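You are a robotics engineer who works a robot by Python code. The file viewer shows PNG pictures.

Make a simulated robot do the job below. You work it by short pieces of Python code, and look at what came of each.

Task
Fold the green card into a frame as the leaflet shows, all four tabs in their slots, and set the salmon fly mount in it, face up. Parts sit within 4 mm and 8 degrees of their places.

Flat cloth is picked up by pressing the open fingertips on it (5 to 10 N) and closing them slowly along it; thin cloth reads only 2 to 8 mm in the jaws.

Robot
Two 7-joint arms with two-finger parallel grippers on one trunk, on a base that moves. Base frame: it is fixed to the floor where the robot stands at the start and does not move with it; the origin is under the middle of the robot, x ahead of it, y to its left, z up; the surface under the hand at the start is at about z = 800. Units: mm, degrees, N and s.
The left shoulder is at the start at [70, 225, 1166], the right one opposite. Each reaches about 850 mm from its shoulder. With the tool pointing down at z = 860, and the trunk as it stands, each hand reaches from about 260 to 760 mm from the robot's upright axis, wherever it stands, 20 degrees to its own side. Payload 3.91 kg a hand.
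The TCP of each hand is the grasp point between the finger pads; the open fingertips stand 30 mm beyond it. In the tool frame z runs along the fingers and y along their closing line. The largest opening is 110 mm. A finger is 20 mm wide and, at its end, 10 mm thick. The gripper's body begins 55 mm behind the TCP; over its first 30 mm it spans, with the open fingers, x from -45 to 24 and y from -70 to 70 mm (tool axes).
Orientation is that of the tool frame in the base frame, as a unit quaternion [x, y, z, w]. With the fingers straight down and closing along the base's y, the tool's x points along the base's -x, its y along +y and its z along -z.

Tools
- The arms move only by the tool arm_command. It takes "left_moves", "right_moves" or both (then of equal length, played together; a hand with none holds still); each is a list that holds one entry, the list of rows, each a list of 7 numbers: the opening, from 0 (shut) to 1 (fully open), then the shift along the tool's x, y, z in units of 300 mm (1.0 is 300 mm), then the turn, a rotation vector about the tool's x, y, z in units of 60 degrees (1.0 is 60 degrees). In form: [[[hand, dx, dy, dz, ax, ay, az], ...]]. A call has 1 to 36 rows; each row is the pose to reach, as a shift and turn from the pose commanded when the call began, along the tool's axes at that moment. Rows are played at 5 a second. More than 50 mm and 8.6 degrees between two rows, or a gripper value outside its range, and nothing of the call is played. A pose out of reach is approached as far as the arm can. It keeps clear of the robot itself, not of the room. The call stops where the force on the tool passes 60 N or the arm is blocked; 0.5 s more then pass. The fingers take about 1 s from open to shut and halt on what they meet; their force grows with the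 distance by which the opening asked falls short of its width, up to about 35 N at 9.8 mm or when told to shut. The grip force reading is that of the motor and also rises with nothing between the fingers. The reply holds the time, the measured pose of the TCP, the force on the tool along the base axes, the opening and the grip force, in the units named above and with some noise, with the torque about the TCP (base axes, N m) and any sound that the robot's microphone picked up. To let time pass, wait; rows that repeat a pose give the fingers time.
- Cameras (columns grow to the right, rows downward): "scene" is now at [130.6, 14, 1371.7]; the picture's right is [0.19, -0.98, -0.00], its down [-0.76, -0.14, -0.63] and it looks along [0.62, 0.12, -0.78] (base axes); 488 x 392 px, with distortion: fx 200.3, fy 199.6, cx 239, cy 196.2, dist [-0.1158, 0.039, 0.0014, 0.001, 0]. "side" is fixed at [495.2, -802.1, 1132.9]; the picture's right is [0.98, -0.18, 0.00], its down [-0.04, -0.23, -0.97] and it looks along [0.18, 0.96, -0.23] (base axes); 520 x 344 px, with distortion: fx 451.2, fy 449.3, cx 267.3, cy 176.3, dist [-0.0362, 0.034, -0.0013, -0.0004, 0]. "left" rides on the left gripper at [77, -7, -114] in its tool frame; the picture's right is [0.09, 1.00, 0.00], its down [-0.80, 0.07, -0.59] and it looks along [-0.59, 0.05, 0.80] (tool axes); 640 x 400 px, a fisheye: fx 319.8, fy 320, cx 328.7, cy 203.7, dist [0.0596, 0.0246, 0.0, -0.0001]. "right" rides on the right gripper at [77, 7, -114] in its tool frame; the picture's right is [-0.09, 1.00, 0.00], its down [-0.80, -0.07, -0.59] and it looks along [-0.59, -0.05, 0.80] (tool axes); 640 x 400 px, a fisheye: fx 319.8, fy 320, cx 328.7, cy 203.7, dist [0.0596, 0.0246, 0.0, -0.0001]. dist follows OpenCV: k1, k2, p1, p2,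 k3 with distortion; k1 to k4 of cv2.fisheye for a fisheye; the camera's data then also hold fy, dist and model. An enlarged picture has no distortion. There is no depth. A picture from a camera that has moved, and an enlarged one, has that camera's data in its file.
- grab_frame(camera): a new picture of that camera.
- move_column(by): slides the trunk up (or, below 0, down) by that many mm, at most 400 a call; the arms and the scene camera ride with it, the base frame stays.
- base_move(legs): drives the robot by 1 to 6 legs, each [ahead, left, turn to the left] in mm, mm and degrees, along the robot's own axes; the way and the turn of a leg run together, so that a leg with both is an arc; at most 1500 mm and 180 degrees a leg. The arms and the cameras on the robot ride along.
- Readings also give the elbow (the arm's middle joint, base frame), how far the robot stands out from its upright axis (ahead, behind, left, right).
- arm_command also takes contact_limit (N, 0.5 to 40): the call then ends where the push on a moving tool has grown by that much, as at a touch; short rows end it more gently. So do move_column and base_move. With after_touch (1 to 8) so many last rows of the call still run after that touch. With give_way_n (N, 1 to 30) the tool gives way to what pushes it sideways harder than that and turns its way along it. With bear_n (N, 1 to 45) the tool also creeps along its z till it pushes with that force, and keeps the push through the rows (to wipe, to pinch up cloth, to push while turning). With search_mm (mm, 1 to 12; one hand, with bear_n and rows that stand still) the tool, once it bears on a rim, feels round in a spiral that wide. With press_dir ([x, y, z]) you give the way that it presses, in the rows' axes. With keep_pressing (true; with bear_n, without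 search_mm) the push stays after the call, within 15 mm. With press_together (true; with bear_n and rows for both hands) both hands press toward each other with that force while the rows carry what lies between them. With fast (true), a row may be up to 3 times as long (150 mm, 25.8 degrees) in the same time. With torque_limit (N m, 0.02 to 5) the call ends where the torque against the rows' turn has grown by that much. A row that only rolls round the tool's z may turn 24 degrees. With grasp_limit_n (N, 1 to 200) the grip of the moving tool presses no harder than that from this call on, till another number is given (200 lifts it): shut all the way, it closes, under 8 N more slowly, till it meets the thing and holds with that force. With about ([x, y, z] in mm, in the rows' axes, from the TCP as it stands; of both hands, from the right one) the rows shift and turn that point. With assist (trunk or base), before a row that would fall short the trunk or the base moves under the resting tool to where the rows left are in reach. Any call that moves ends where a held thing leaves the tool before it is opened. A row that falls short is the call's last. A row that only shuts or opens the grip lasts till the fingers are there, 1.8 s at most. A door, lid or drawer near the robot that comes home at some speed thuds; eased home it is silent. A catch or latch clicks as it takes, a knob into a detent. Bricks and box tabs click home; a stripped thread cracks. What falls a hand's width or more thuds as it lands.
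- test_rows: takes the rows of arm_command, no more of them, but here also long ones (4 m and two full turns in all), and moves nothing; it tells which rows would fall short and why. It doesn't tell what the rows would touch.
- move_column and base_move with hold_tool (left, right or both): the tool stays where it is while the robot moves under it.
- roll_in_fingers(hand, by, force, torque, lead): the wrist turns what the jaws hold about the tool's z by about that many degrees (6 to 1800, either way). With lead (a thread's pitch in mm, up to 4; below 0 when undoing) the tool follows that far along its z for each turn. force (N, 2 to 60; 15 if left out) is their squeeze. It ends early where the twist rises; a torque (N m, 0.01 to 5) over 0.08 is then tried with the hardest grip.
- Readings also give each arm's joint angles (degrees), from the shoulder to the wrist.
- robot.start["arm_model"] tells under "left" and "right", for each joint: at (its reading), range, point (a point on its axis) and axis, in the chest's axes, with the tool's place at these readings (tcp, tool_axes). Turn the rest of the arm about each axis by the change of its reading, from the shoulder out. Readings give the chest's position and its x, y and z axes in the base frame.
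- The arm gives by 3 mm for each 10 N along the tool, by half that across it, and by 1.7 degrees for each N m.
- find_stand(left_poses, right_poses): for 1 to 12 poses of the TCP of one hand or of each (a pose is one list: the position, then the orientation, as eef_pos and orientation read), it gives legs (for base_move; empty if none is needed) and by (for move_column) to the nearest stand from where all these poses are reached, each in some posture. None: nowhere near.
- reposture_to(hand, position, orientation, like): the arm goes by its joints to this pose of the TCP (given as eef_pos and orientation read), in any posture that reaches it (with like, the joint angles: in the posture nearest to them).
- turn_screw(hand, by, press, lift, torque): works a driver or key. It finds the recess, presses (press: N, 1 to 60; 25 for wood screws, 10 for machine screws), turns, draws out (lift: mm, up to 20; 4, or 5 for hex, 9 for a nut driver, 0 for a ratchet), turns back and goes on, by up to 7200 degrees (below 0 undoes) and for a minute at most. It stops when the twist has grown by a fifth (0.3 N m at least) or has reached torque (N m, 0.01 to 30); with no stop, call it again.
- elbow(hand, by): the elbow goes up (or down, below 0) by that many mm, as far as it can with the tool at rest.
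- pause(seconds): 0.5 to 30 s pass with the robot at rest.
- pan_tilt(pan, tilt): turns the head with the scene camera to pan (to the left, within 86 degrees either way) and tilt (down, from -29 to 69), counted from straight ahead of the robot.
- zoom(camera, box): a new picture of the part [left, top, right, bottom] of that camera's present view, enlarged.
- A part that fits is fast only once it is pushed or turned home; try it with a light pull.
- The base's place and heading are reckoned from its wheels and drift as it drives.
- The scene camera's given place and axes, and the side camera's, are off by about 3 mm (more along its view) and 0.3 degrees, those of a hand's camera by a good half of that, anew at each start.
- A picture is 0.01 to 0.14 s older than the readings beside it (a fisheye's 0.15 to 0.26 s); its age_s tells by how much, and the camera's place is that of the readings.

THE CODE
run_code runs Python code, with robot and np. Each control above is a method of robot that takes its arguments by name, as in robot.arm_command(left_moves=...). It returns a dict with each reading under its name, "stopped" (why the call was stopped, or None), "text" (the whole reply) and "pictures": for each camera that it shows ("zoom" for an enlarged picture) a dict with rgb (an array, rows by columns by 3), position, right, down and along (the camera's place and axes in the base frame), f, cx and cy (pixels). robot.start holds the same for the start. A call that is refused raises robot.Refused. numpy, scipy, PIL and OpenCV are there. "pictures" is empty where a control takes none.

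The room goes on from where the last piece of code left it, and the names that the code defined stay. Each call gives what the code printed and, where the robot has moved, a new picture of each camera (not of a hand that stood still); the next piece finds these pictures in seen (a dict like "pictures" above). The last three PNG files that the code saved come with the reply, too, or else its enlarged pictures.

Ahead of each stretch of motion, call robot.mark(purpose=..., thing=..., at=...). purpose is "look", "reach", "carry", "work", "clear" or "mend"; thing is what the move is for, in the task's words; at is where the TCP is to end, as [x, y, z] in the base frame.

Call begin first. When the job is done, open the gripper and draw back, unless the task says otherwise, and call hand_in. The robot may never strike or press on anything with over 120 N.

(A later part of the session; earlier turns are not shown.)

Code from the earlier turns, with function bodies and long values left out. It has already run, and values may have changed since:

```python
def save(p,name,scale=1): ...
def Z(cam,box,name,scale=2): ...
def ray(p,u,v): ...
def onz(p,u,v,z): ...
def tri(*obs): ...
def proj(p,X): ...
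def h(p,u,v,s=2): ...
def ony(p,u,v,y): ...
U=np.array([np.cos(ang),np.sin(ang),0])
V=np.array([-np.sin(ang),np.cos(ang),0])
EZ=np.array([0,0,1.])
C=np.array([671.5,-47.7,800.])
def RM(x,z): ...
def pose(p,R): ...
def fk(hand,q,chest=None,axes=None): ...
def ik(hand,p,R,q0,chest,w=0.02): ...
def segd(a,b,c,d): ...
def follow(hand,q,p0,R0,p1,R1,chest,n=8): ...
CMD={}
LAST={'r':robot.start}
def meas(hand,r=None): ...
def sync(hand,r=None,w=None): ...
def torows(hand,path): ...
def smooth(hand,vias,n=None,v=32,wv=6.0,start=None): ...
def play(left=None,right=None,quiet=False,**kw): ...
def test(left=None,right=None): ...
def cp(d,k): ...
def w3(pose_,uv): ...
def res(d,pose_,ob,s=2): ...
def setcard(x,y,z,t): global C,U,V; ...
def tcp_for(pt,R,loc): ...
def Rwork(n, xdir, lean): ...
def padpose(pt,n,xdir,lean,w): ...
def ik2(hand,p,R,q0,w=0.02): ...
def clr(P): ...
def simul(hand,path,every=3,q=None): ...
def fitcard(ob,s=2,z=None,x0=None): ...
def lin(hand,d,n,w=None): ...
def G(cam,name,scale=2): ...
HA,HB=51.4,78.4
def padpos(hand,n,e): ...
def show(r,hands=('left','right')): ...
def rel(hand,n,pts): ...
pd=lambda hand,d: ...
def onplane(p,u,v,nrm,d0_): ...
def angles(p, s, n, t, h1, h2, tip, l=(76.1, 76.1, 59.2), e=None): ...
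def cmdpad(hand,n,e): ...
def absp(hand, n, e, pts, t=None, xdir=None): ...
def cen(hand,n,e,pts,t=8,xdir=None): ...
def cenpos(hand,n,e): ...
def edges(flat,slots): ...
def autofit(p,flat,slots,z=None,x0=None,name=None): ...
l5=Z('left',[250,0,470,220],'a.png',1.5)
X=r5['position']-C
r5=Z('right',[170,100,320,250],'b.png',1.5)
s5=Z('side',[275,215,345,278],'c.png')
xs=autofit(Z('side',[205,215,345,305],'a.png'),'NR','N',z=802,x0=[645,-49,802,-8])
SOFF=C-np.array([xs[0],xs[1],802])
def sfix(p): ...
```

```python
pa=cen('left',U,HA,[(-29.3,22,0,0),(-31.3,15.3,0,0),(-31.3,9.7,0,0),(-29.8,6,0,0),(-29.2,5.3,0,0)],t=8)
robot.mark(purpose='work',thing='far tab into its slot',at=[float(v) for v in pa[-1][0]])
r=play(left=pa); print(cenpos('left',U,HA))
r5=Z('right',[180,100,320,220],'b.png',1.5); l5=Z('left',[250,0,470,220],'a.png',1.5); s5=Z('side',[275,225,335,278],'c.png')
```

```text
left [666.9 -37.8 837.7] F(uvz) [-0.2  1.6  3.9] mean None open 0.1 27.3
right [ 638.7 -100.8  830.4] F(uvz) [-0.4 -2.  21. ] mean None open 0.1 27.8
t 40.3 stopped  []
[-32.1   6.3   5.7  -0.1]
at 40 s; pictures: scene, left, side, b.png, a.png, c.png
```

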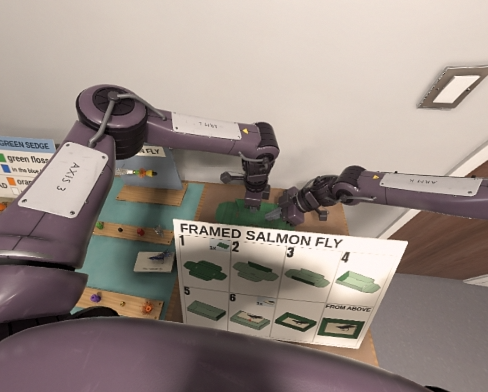

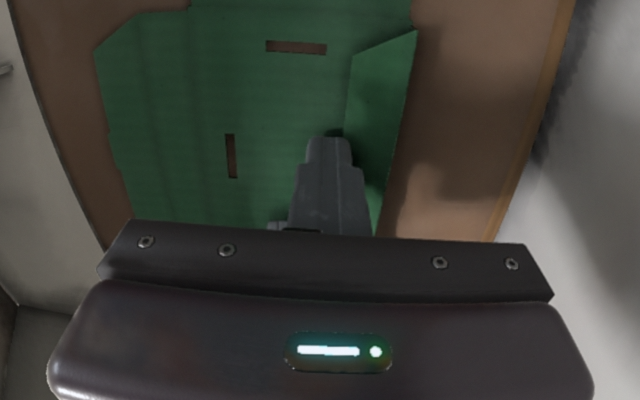

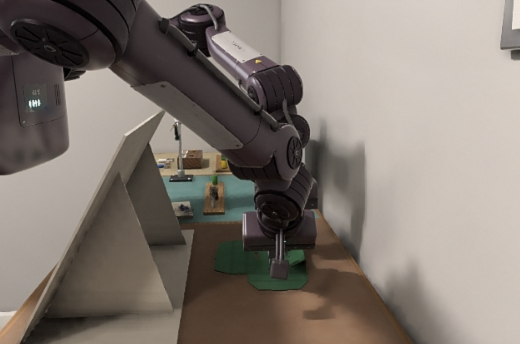

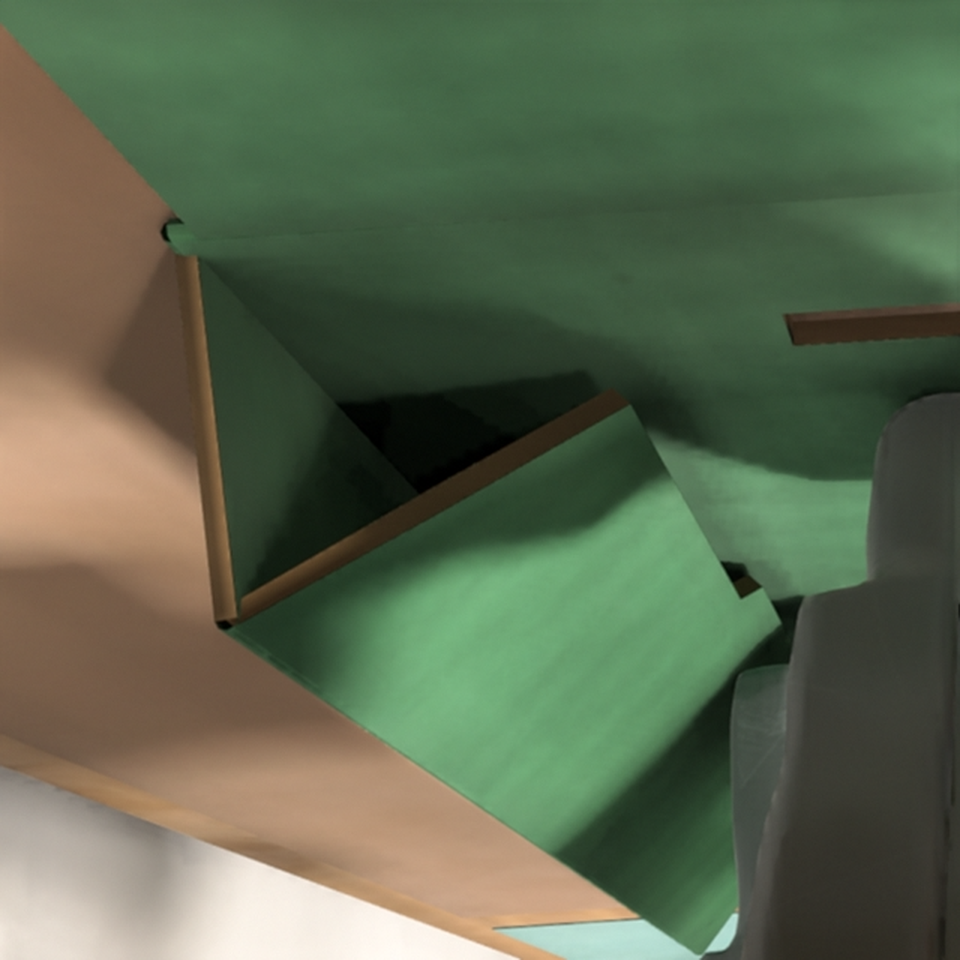

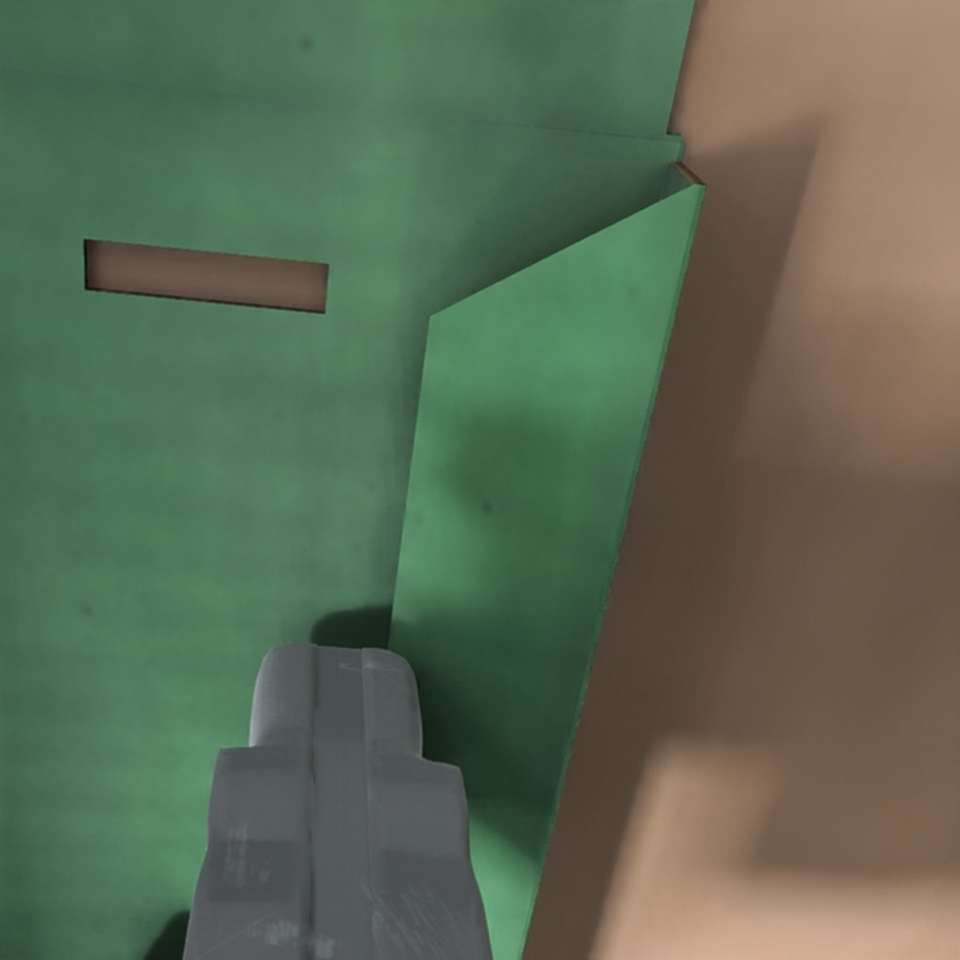

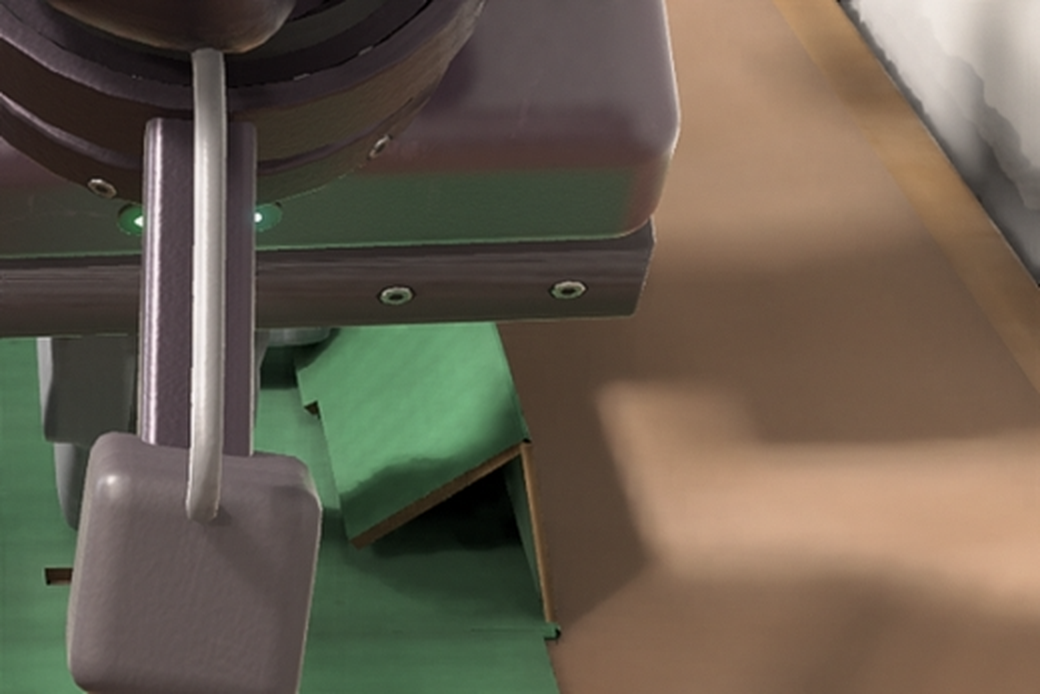

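```python
angles(r5,1.5,U,-V,(187,253),(226,620),(622,397))
angles(sfix(s5),2,U,-V,(550,626),(526,445),(355,544))
pa=rel('left',U,[(2,-0.5),(4,-1.0),(6,-1.6),(7,-2.1),(7.2,-2.3)])
robot.mark(purpose='work',thing='far tab into its slot',at=[float(v) for v in pa[-1][0]])
r=play(left=pa,contact_limit=10); print(cenpos('left',U,HA))
r5=Z('right',[180,100,320,220],'b.png',1.5); l5=Z('left',[250,0,470,220],'a.png',1.5); s5=Z('side',[275,225,335,278],'c.png')
```

```text
pts [array([0.7, 0.3]), array([-2.8, 25.5]), array([-23.8,   4.6])] L 25.4 29.6 th1 98.0 th2 126.8
pts [array([-0.9, -0.9]), array([-4.5, 24.2]), array([-24.5,   3.2])] L 25.4 29.1 th1 98.1 th2 128.2
left [675.1 -38.1 836.8] F(uvz) [-3.   0.5  4.7] mean None open 0.1 27.0
right [ 638.6 -100.8  830.4] F(uvz) [-0.4 -1.9 19.9] mean None open 0.1 27.4
t 41.6 stopped  ['heard: click']
[-24.    7.2   4.8  -0.2]
at 42 s; pictures: scene, left, side, b.png, a.png, c.png
```

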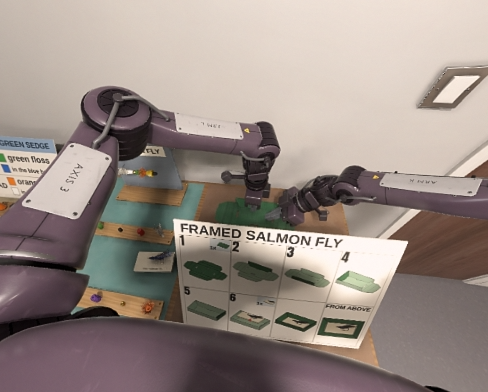

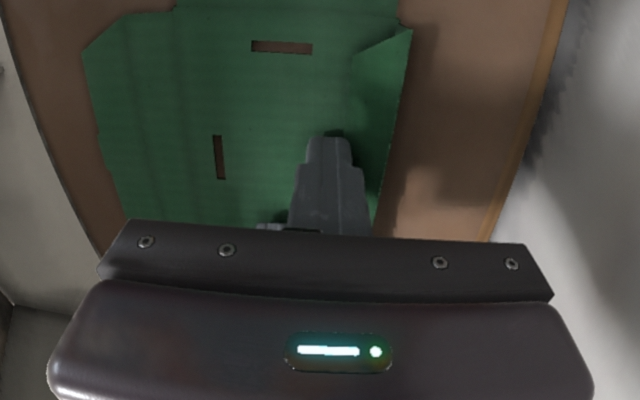

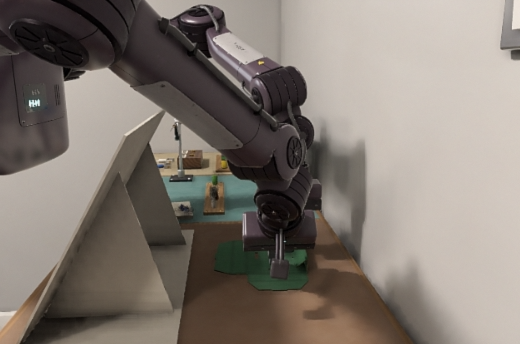

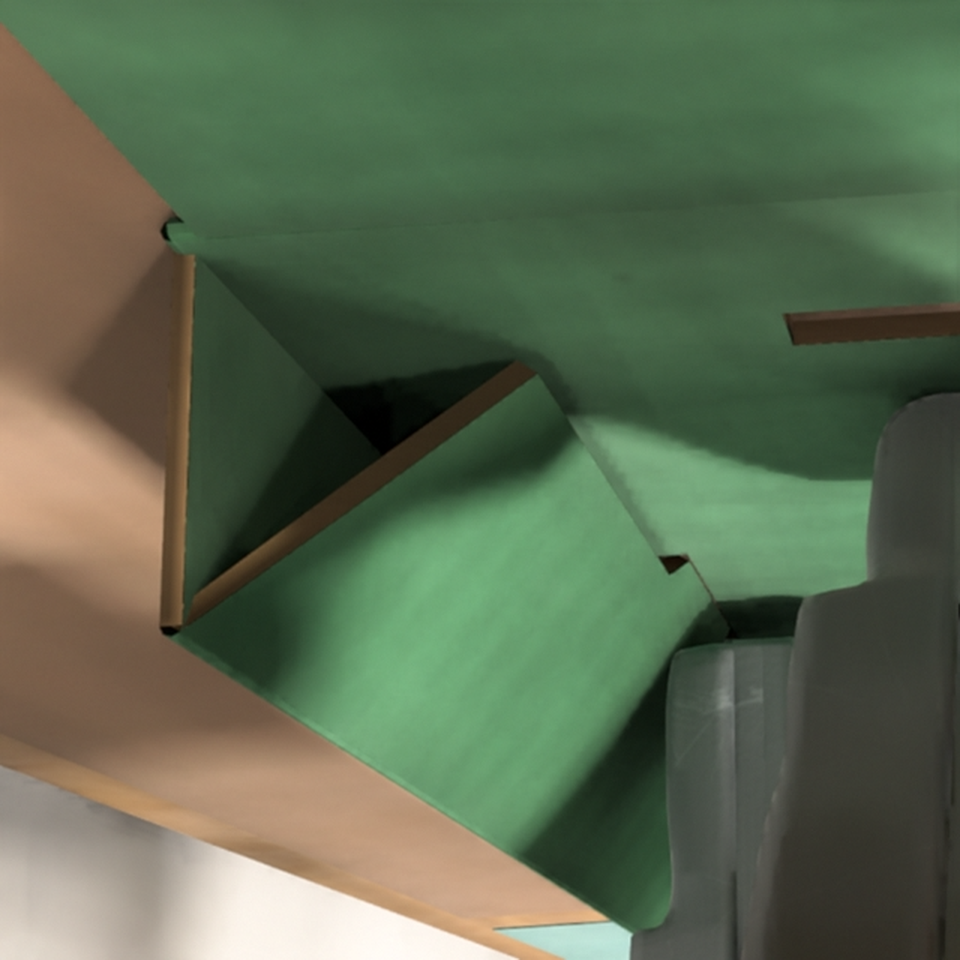

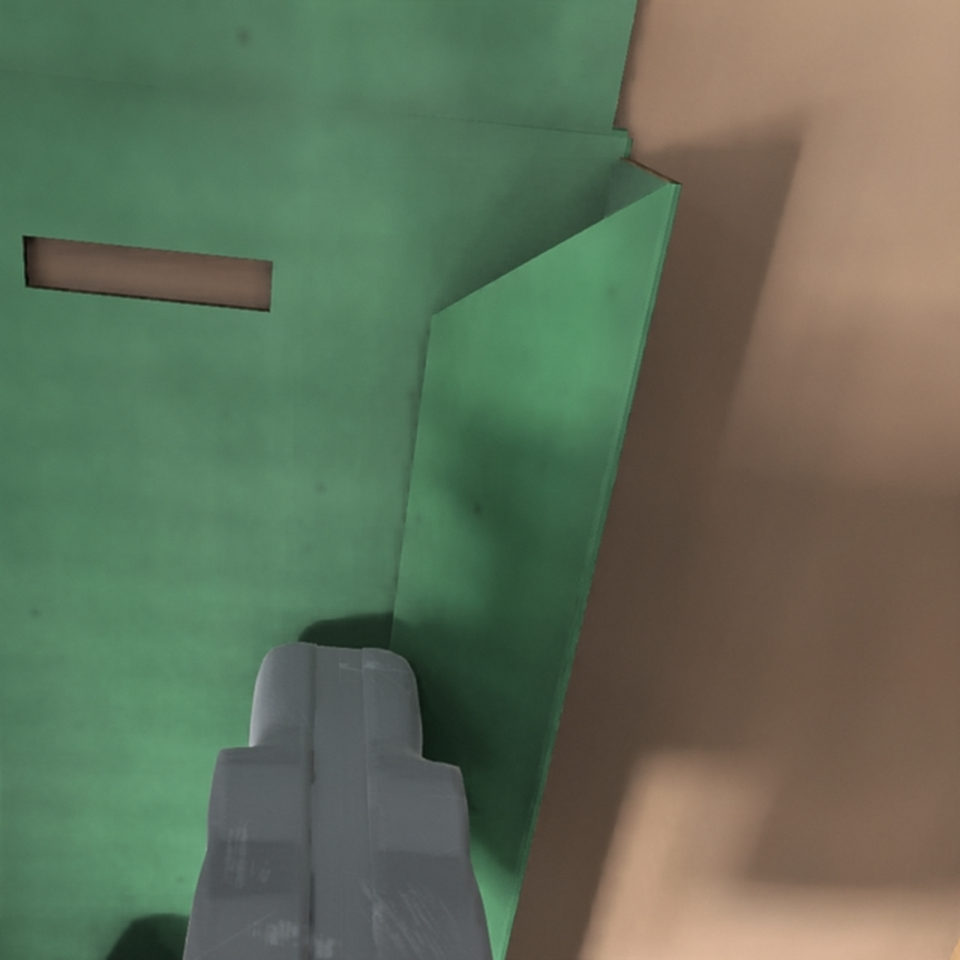

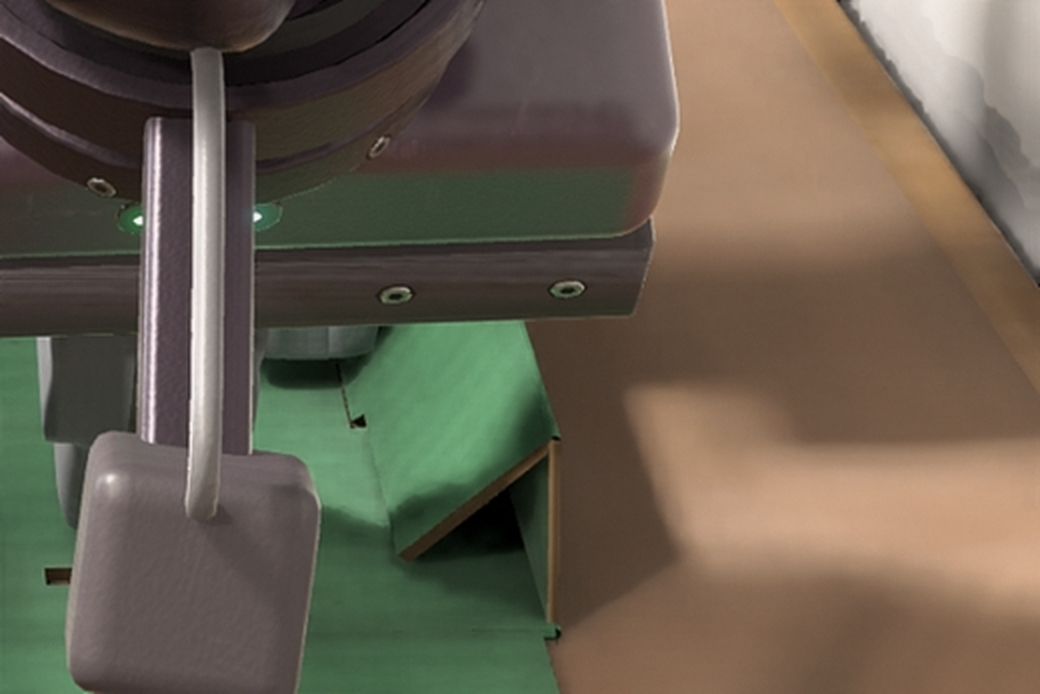

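```python
angles(r5,1.5,U,-V,(186,252),(171,626),(529,368))
sync('left')
p,R,w=CMD['left']
tg=padpose(C-(HA+61)*U+8*V+3*EZ,-U,V,-2.3,63); tg[2]=64
pa=[[p-U*4+EZ*4,R,0],[p-U*18+EZ*14,R,4],[p-U*45+EZ*19,R,30]]
pa+=[[tg[0]+U*32+EZ*18,tg[1],56],[tg[0]+U*10+EZ*12,tg[1],64],[tg[0]+U*1.5+EZ*5,tg[1],64],[tg[0]+EZ*.7,tg[1],64],tg]
robot.mark(purpose='reach',thing='near flap of the green card',at=[float(v) for v in tg[0]])
r=play(left=pa); print(padpos('left',-U,HA), r['left_joint angles'],r['left_elbow'])
l6=G('left','a.png'); r6=G('right','b.png'); s5=Z('side',[190,200,320,295],'c.png')
x=autofit(l6,'NL','NL'); autofit(r6,'NR','NR')
```

```text
pts [array([0.8, 0.2]), array([ 0.6, 25.6]), array([-17. ,   1.8])] L 25.4 29.6 th1 90.4 th2 143.0
left [568.5 -22.9 834.8] F(uvz) [-0.3  0.6  0.2] mean None open 63.9 0.1
right [ 638.7 -100.8  830.4] F(uvz) [-0.7 -1.6 20.2] mean None open 0.1 26.9
t 44.1 stopped  []
[59.5 -7.2  1.5] [103.2, 17.3, -117.8, 105.4, -63.5, 3.5, 86.5] [538.3, 239.9, 1223.6]
autofit [645.47, -41.17, 801.54, -8.02] n 72 med 0.21
autofit [648.31, -41.29, 802.12, -7.98] n 138 med 0.26
at 44 s; pictures: scene, left, side, a.png, b.png, c.png
```

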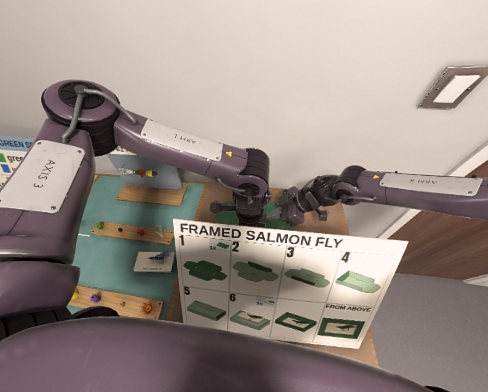

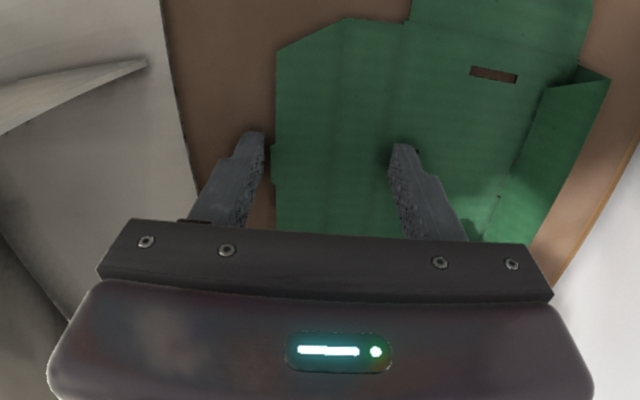

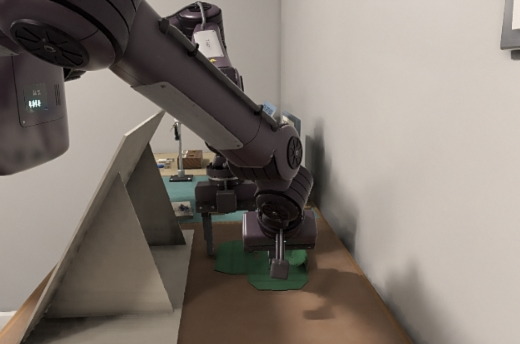

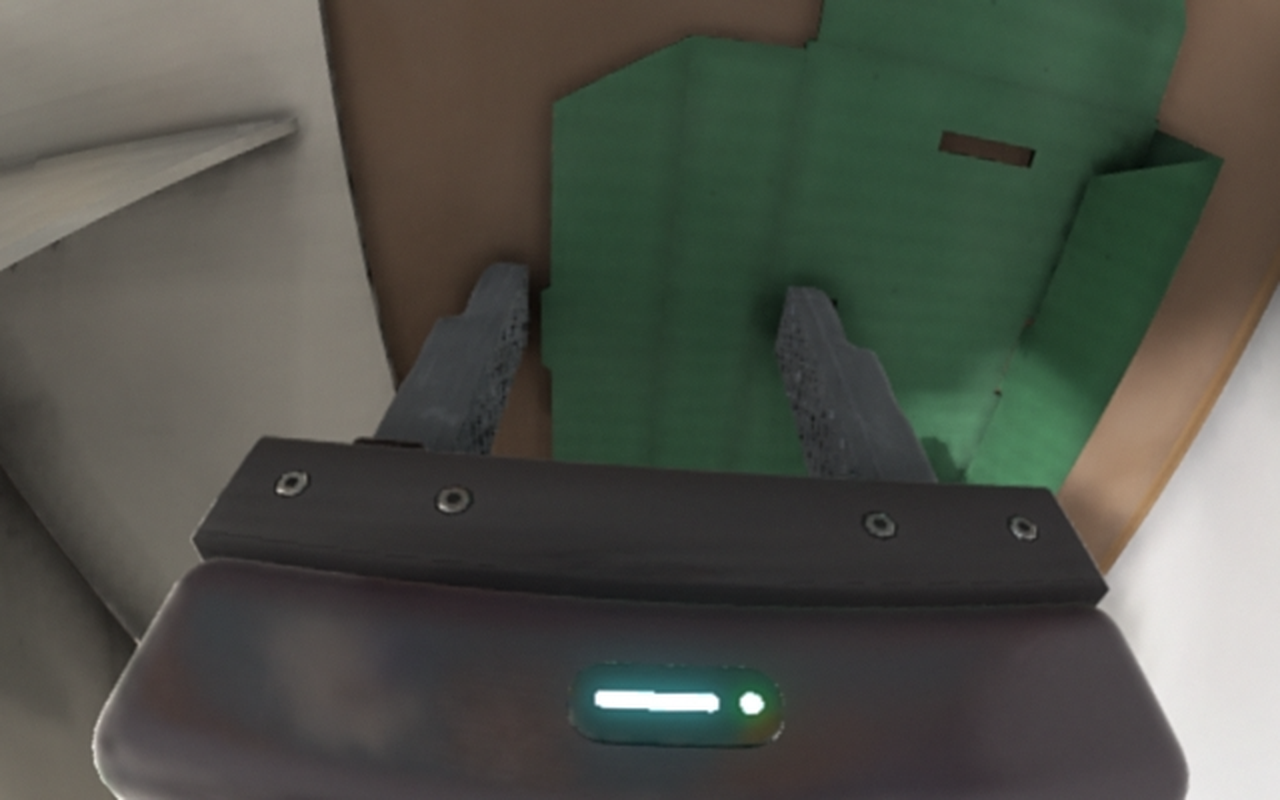

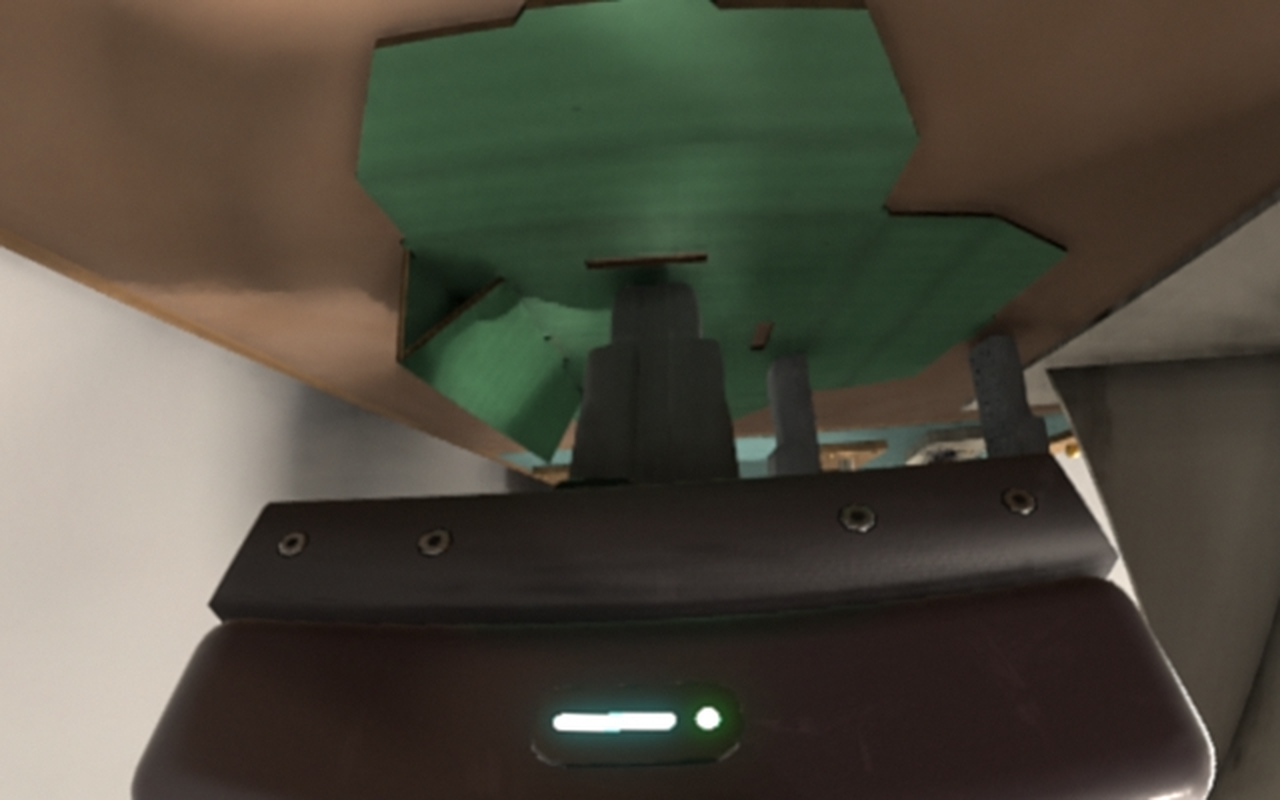

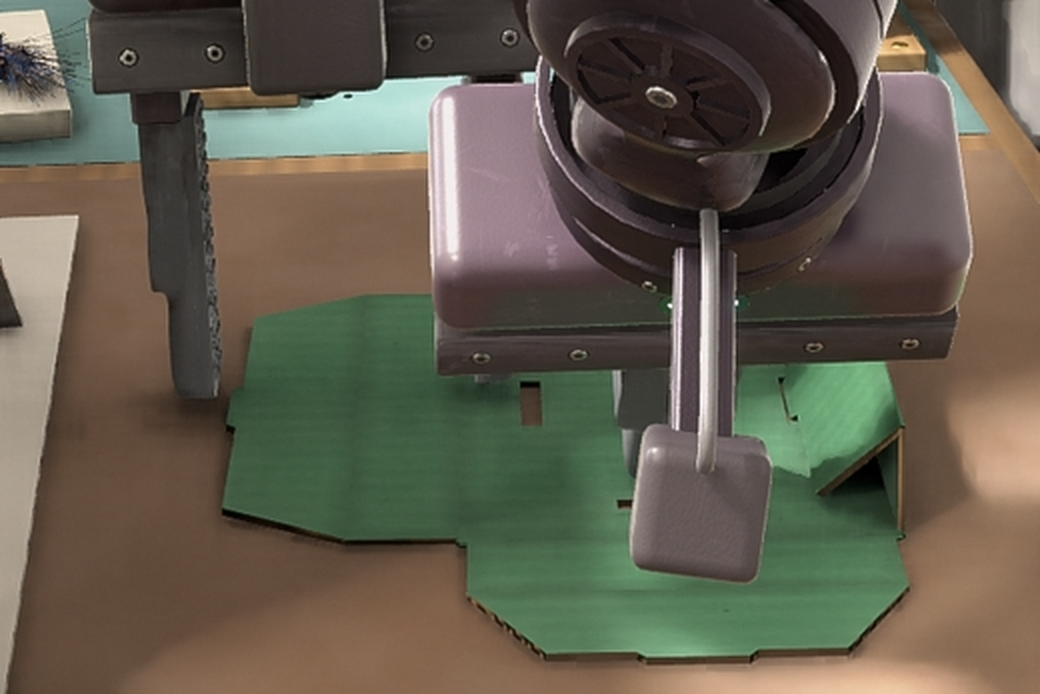

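```python
p,R=meas('left'); w=LAST['r']['left_opening']
lz=Z('left',[235,110,295,190],'a.png',1.5); lz2=Z('left',[370,120,430,200],'b.png',1.5)
for q,sg,nm in ((lz,-1,'a.png'),(lz2,1,'b.png')):
    uv=proj(q,[p+R@[10,sg*w/2,30],p+R@[-10,sg*w/2,30]]); print((uv+.5)*1.5-.5)
robot.mark(purpose='reach',thing='near flap of the green card',at=[float(v) for v in p-EZ*4])
r=play(left=lin('left',-EZ*8,6),contact_limit=2); print(padpos('left',-U,HA),cenpos('left',-U,HA))
s5=Z('side',[195,232,255,275],'c.png')
```

```text
[[539.1 325.9]
 [549.7 720.8]]
[[410.3 327.5]
 [321.6 706.6]]
left [569.6 -21.5 832. ] F(uvz) [-0.1  0.2  1.4] mean None open 63.9 0.0
right [ 638.7 -100.8  830.4] F(uvz) [-0.5 -1.4 19.8] mean None open 0.1 26.9
t 45.4 stopped stopped in row 4 (left hand): the force on the tool changed by as much as was asked; the c []
[58.6 -8.8 -1.3] [26.7 -8.6  0.  -2.3]
at 45 s; pictures: scene, left, side, a.png, b.png, c.png
```

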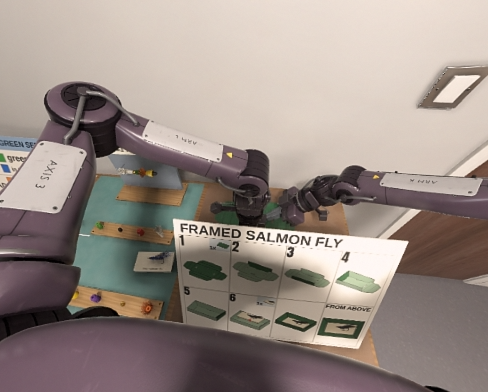

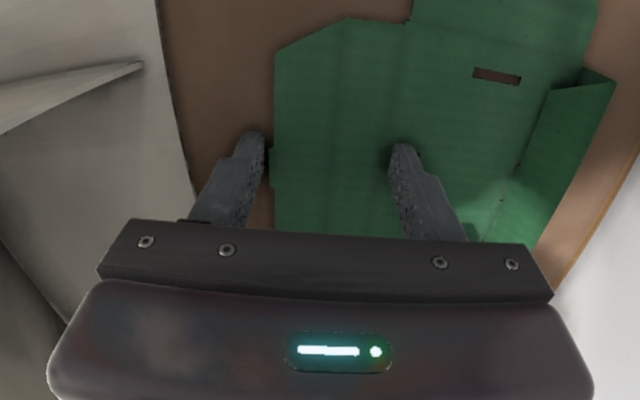

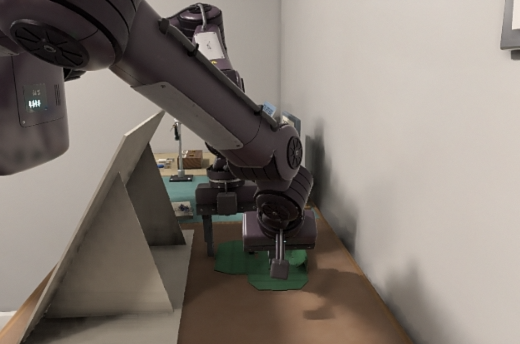

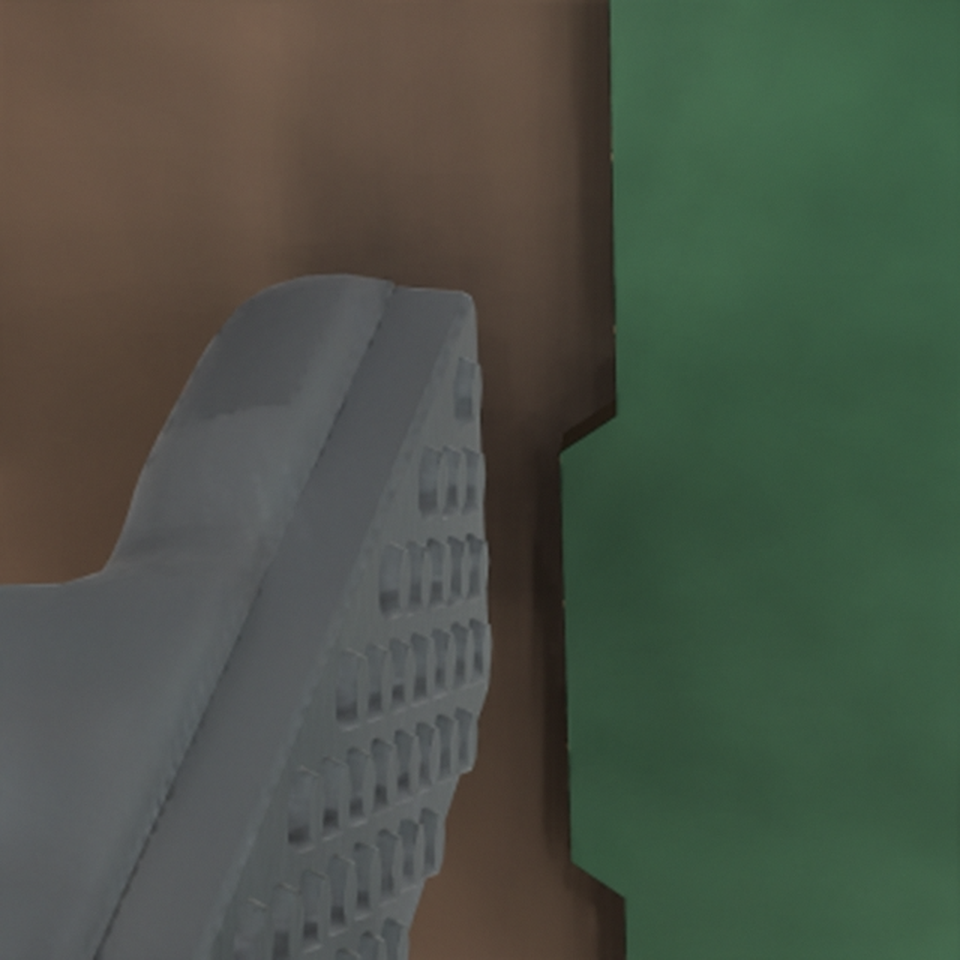

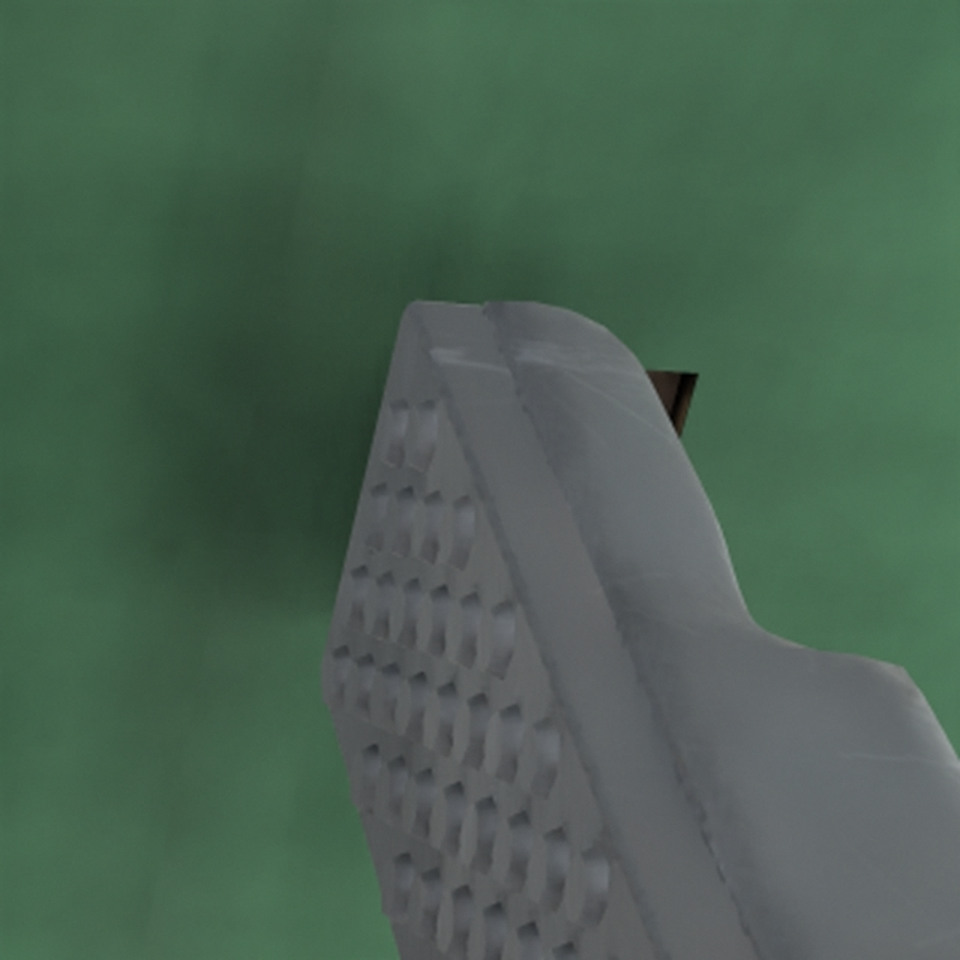

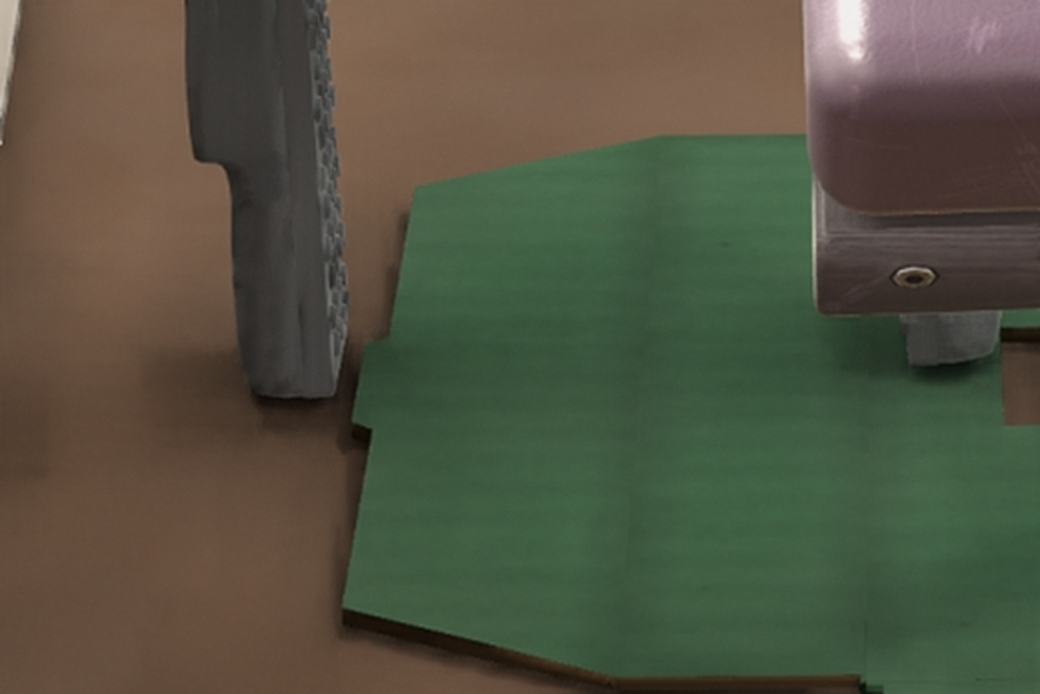

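```python
n=-U
robot.mark(purpose='work',thing='near flap of the green card',at=[float(v) for v in CMD['left'][0]-n*3+EZ*5])
r=play(left=rel('left',n,[(0,0),(0,0),(0,0)]),bear_n=9,press_dir=pd('left',-n)); print(padpos('left',n,HA))
s5=Z('side',[195,232,255,275],'a.png')
if np.array(r['left_ft_force'])@n>4:
    r=play(left=rel('left',n,[(0,0.4),(0,1.6),(0,3.2),(0,5)]),bear_n=9,press_dir=pd('left',-n)); print(padpos('left',n,HA))
    s5=Z('side',[195,232,255,275],'c.png'); r5=Z('right',[430,85,550,205],'b.png',1.5)
```

```text
left [573.7 -20.8 832. ] F(uvz) [-7.6 -0.6  1.1] mean [-3.55, 0.62, 0.46] open 65.2 3.7
right [ 638.8 -100.8  830.5] F(uvz) [ 0.4 -1.9 19.5] mean [0.05, -1.47, 19.47] open 0.1 27.7
t 46.3 stopped  []
[ 55.7 -10.1  -0.9]
left [579.  -24.4 835.9] F(uvz) [0.5 0.2 0.2] mean None open 64.2 0.1
right [ 638.3 -101.3  830.7] F(uvz) [-0.5 -1.5 21.9] mean None open 0.1 26.9
t 47.6 stopped  []
[49.1 -7.1  2.6]
at 48 s; pictures: scene, left, side, a.png, c.png, b.png
```

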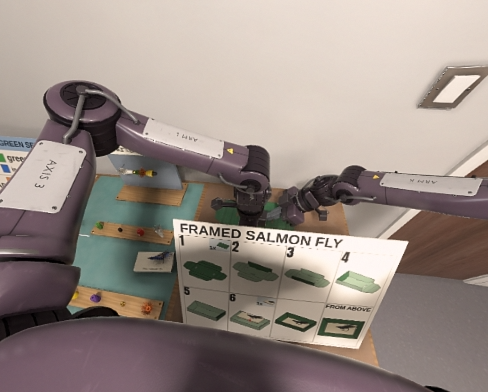

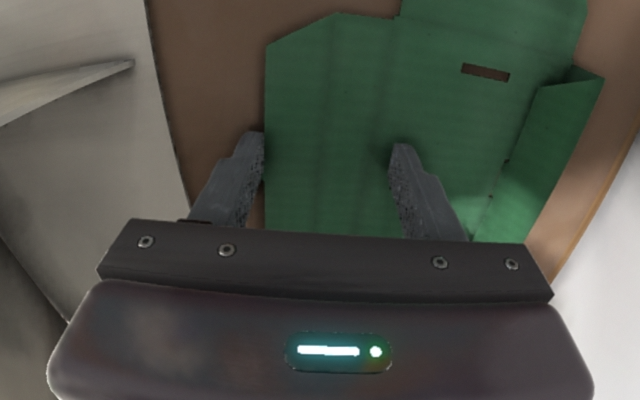

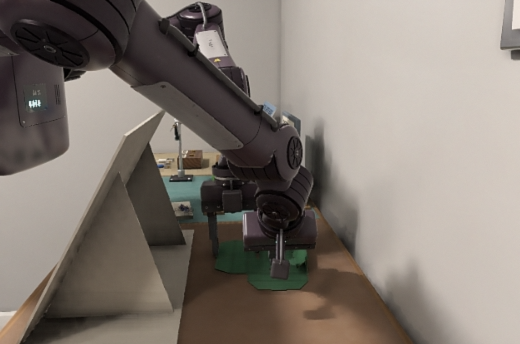

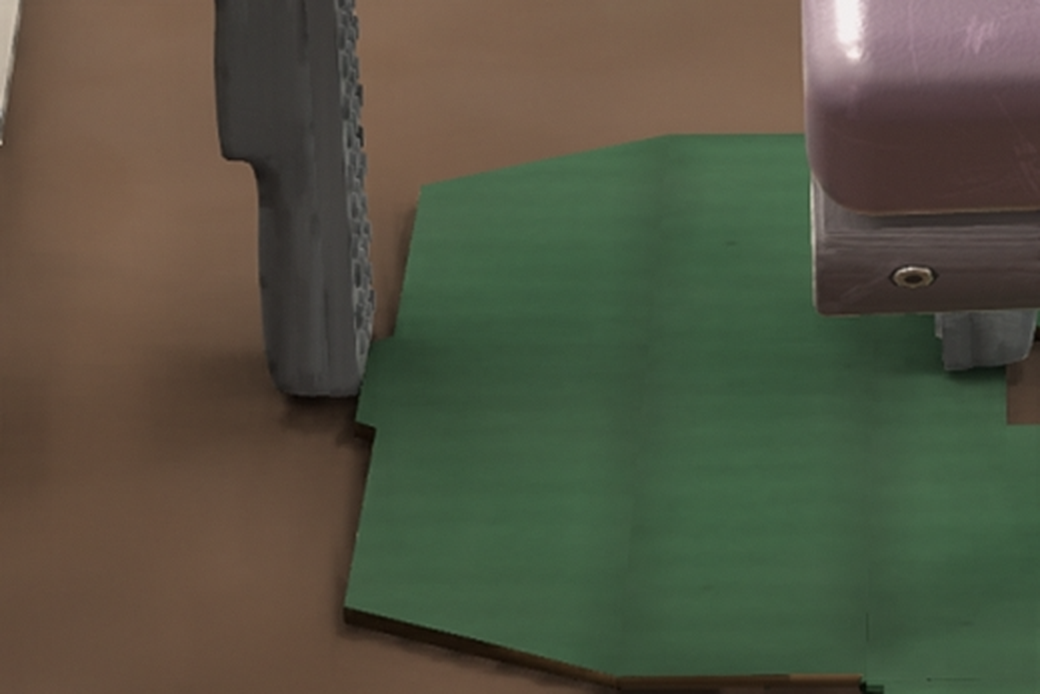

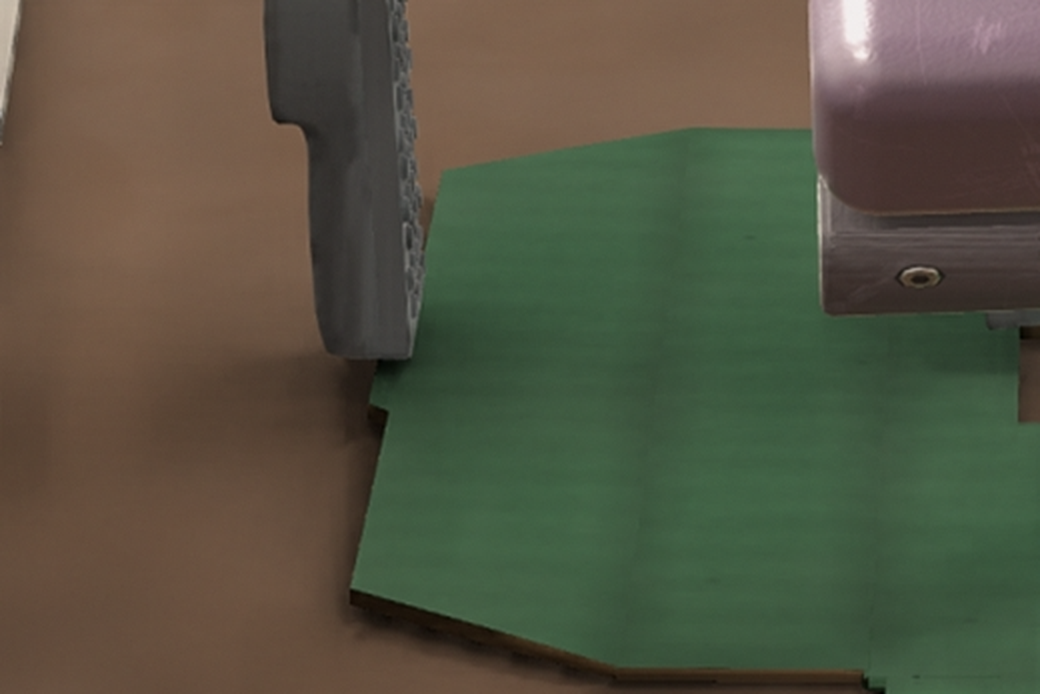

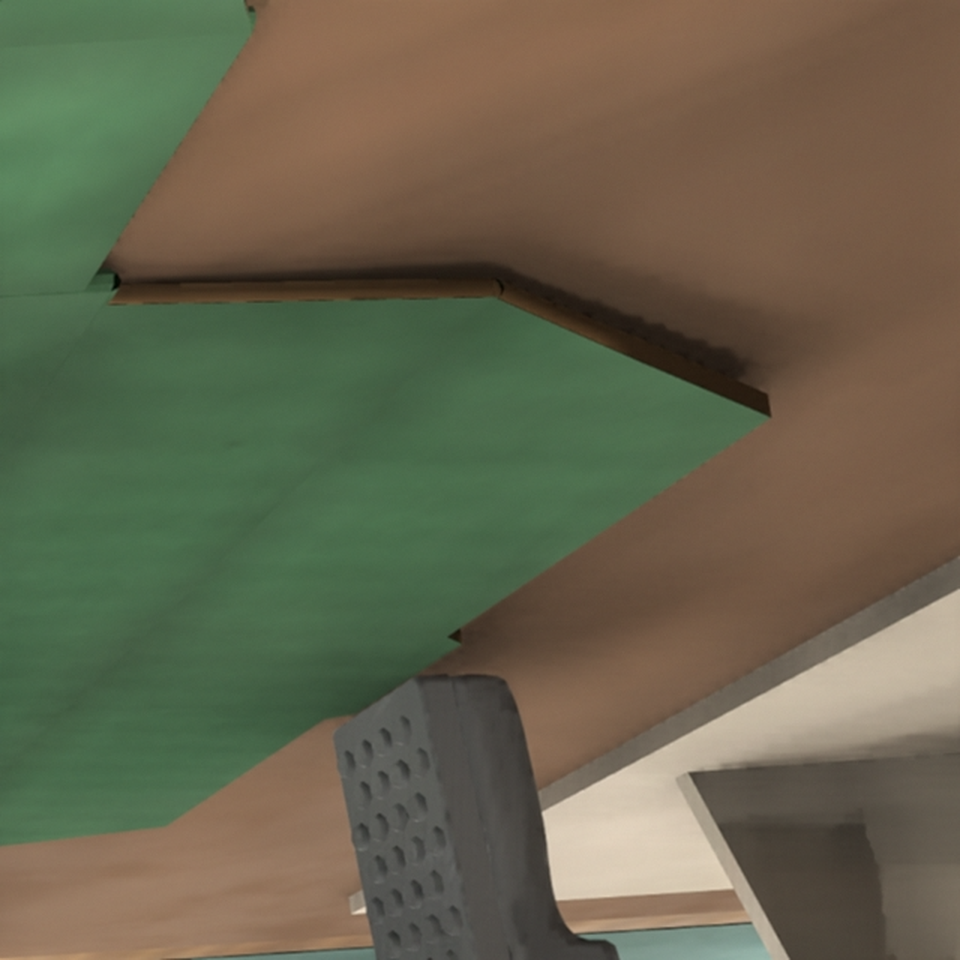

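```python
r6=robot.grab_frame(camera='right')['pictures']['right']; x=autofit(r6,'R','NR')
xs=autofit(Z('side',[205,215,345,305],'a.png'),'R','N',z=802,x0=[648,-48,802,-8.4])
l6=robot.grab_frame(camera='left')['pictures']['left']; xl=autofit(l6,'L','NL',z=801.5)
print(cmdpad('left',n,HA))
pa=absp('left',n,HA,[(54,3.5,-3),(58.5,3,-3.8),(59.5,1,-3.8)],t=-7)
robot.mark(purpose='mend',thing='near flap of the green card',at=[float(v) for v in pa[-1][0]-EZ*3])
r=play(left=pa); print(padpos('left',n,HA))
r=play(left=lin('left',-EZ*7,5),contact_limit=2); print(padpos('left',-U,HA),cenpos('left',-U,HA))
s5=Z('side',[195,232,255,275],'c.png'); r5=Z('right',[370,140,530,200],'b.png',1.5)
```

```text
autofit [651.19, -42.15, 802.41, -9.43] n 80 med 0.24
autofit [649.3, -47.55, 802.0, -9.37] n 66 med 0.24
autofit [650.57, -42.44, 801.5, -8.87] n 29 med 0.06
[49.  -7.1  2.6]
left [566.8 -22.4 836.4] F(uvz) [ 0.1 -0.2  0.1] mean None open 64.2 0.0
right [ 638.3 -101.2  830.7] F(uvz) [ 1.1 -1.9 21.3] mean None open 0.1 27.0
t 48.7 stopped  []
[60.6 -7.7  2.4]
left [566.5 -22.3 833.3] F(uvz) [-0.3 -0.3  0.7] mean None open 64.2 0.4
right [ 638.3 -101.2  830.7] F(uvz) [ 1.  -0.8 20.2] mean None open 0.1 27.4
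t 50.0 stopped stopped in row 4 (left hand): the force on the tool changed by as much as was asked; the c []
[61.  -7.7 -0.7] [29.  -7.6  1.4 -3.7]
at 50 s; pictures: scene, left, side, a.png, c.png, b.png
```

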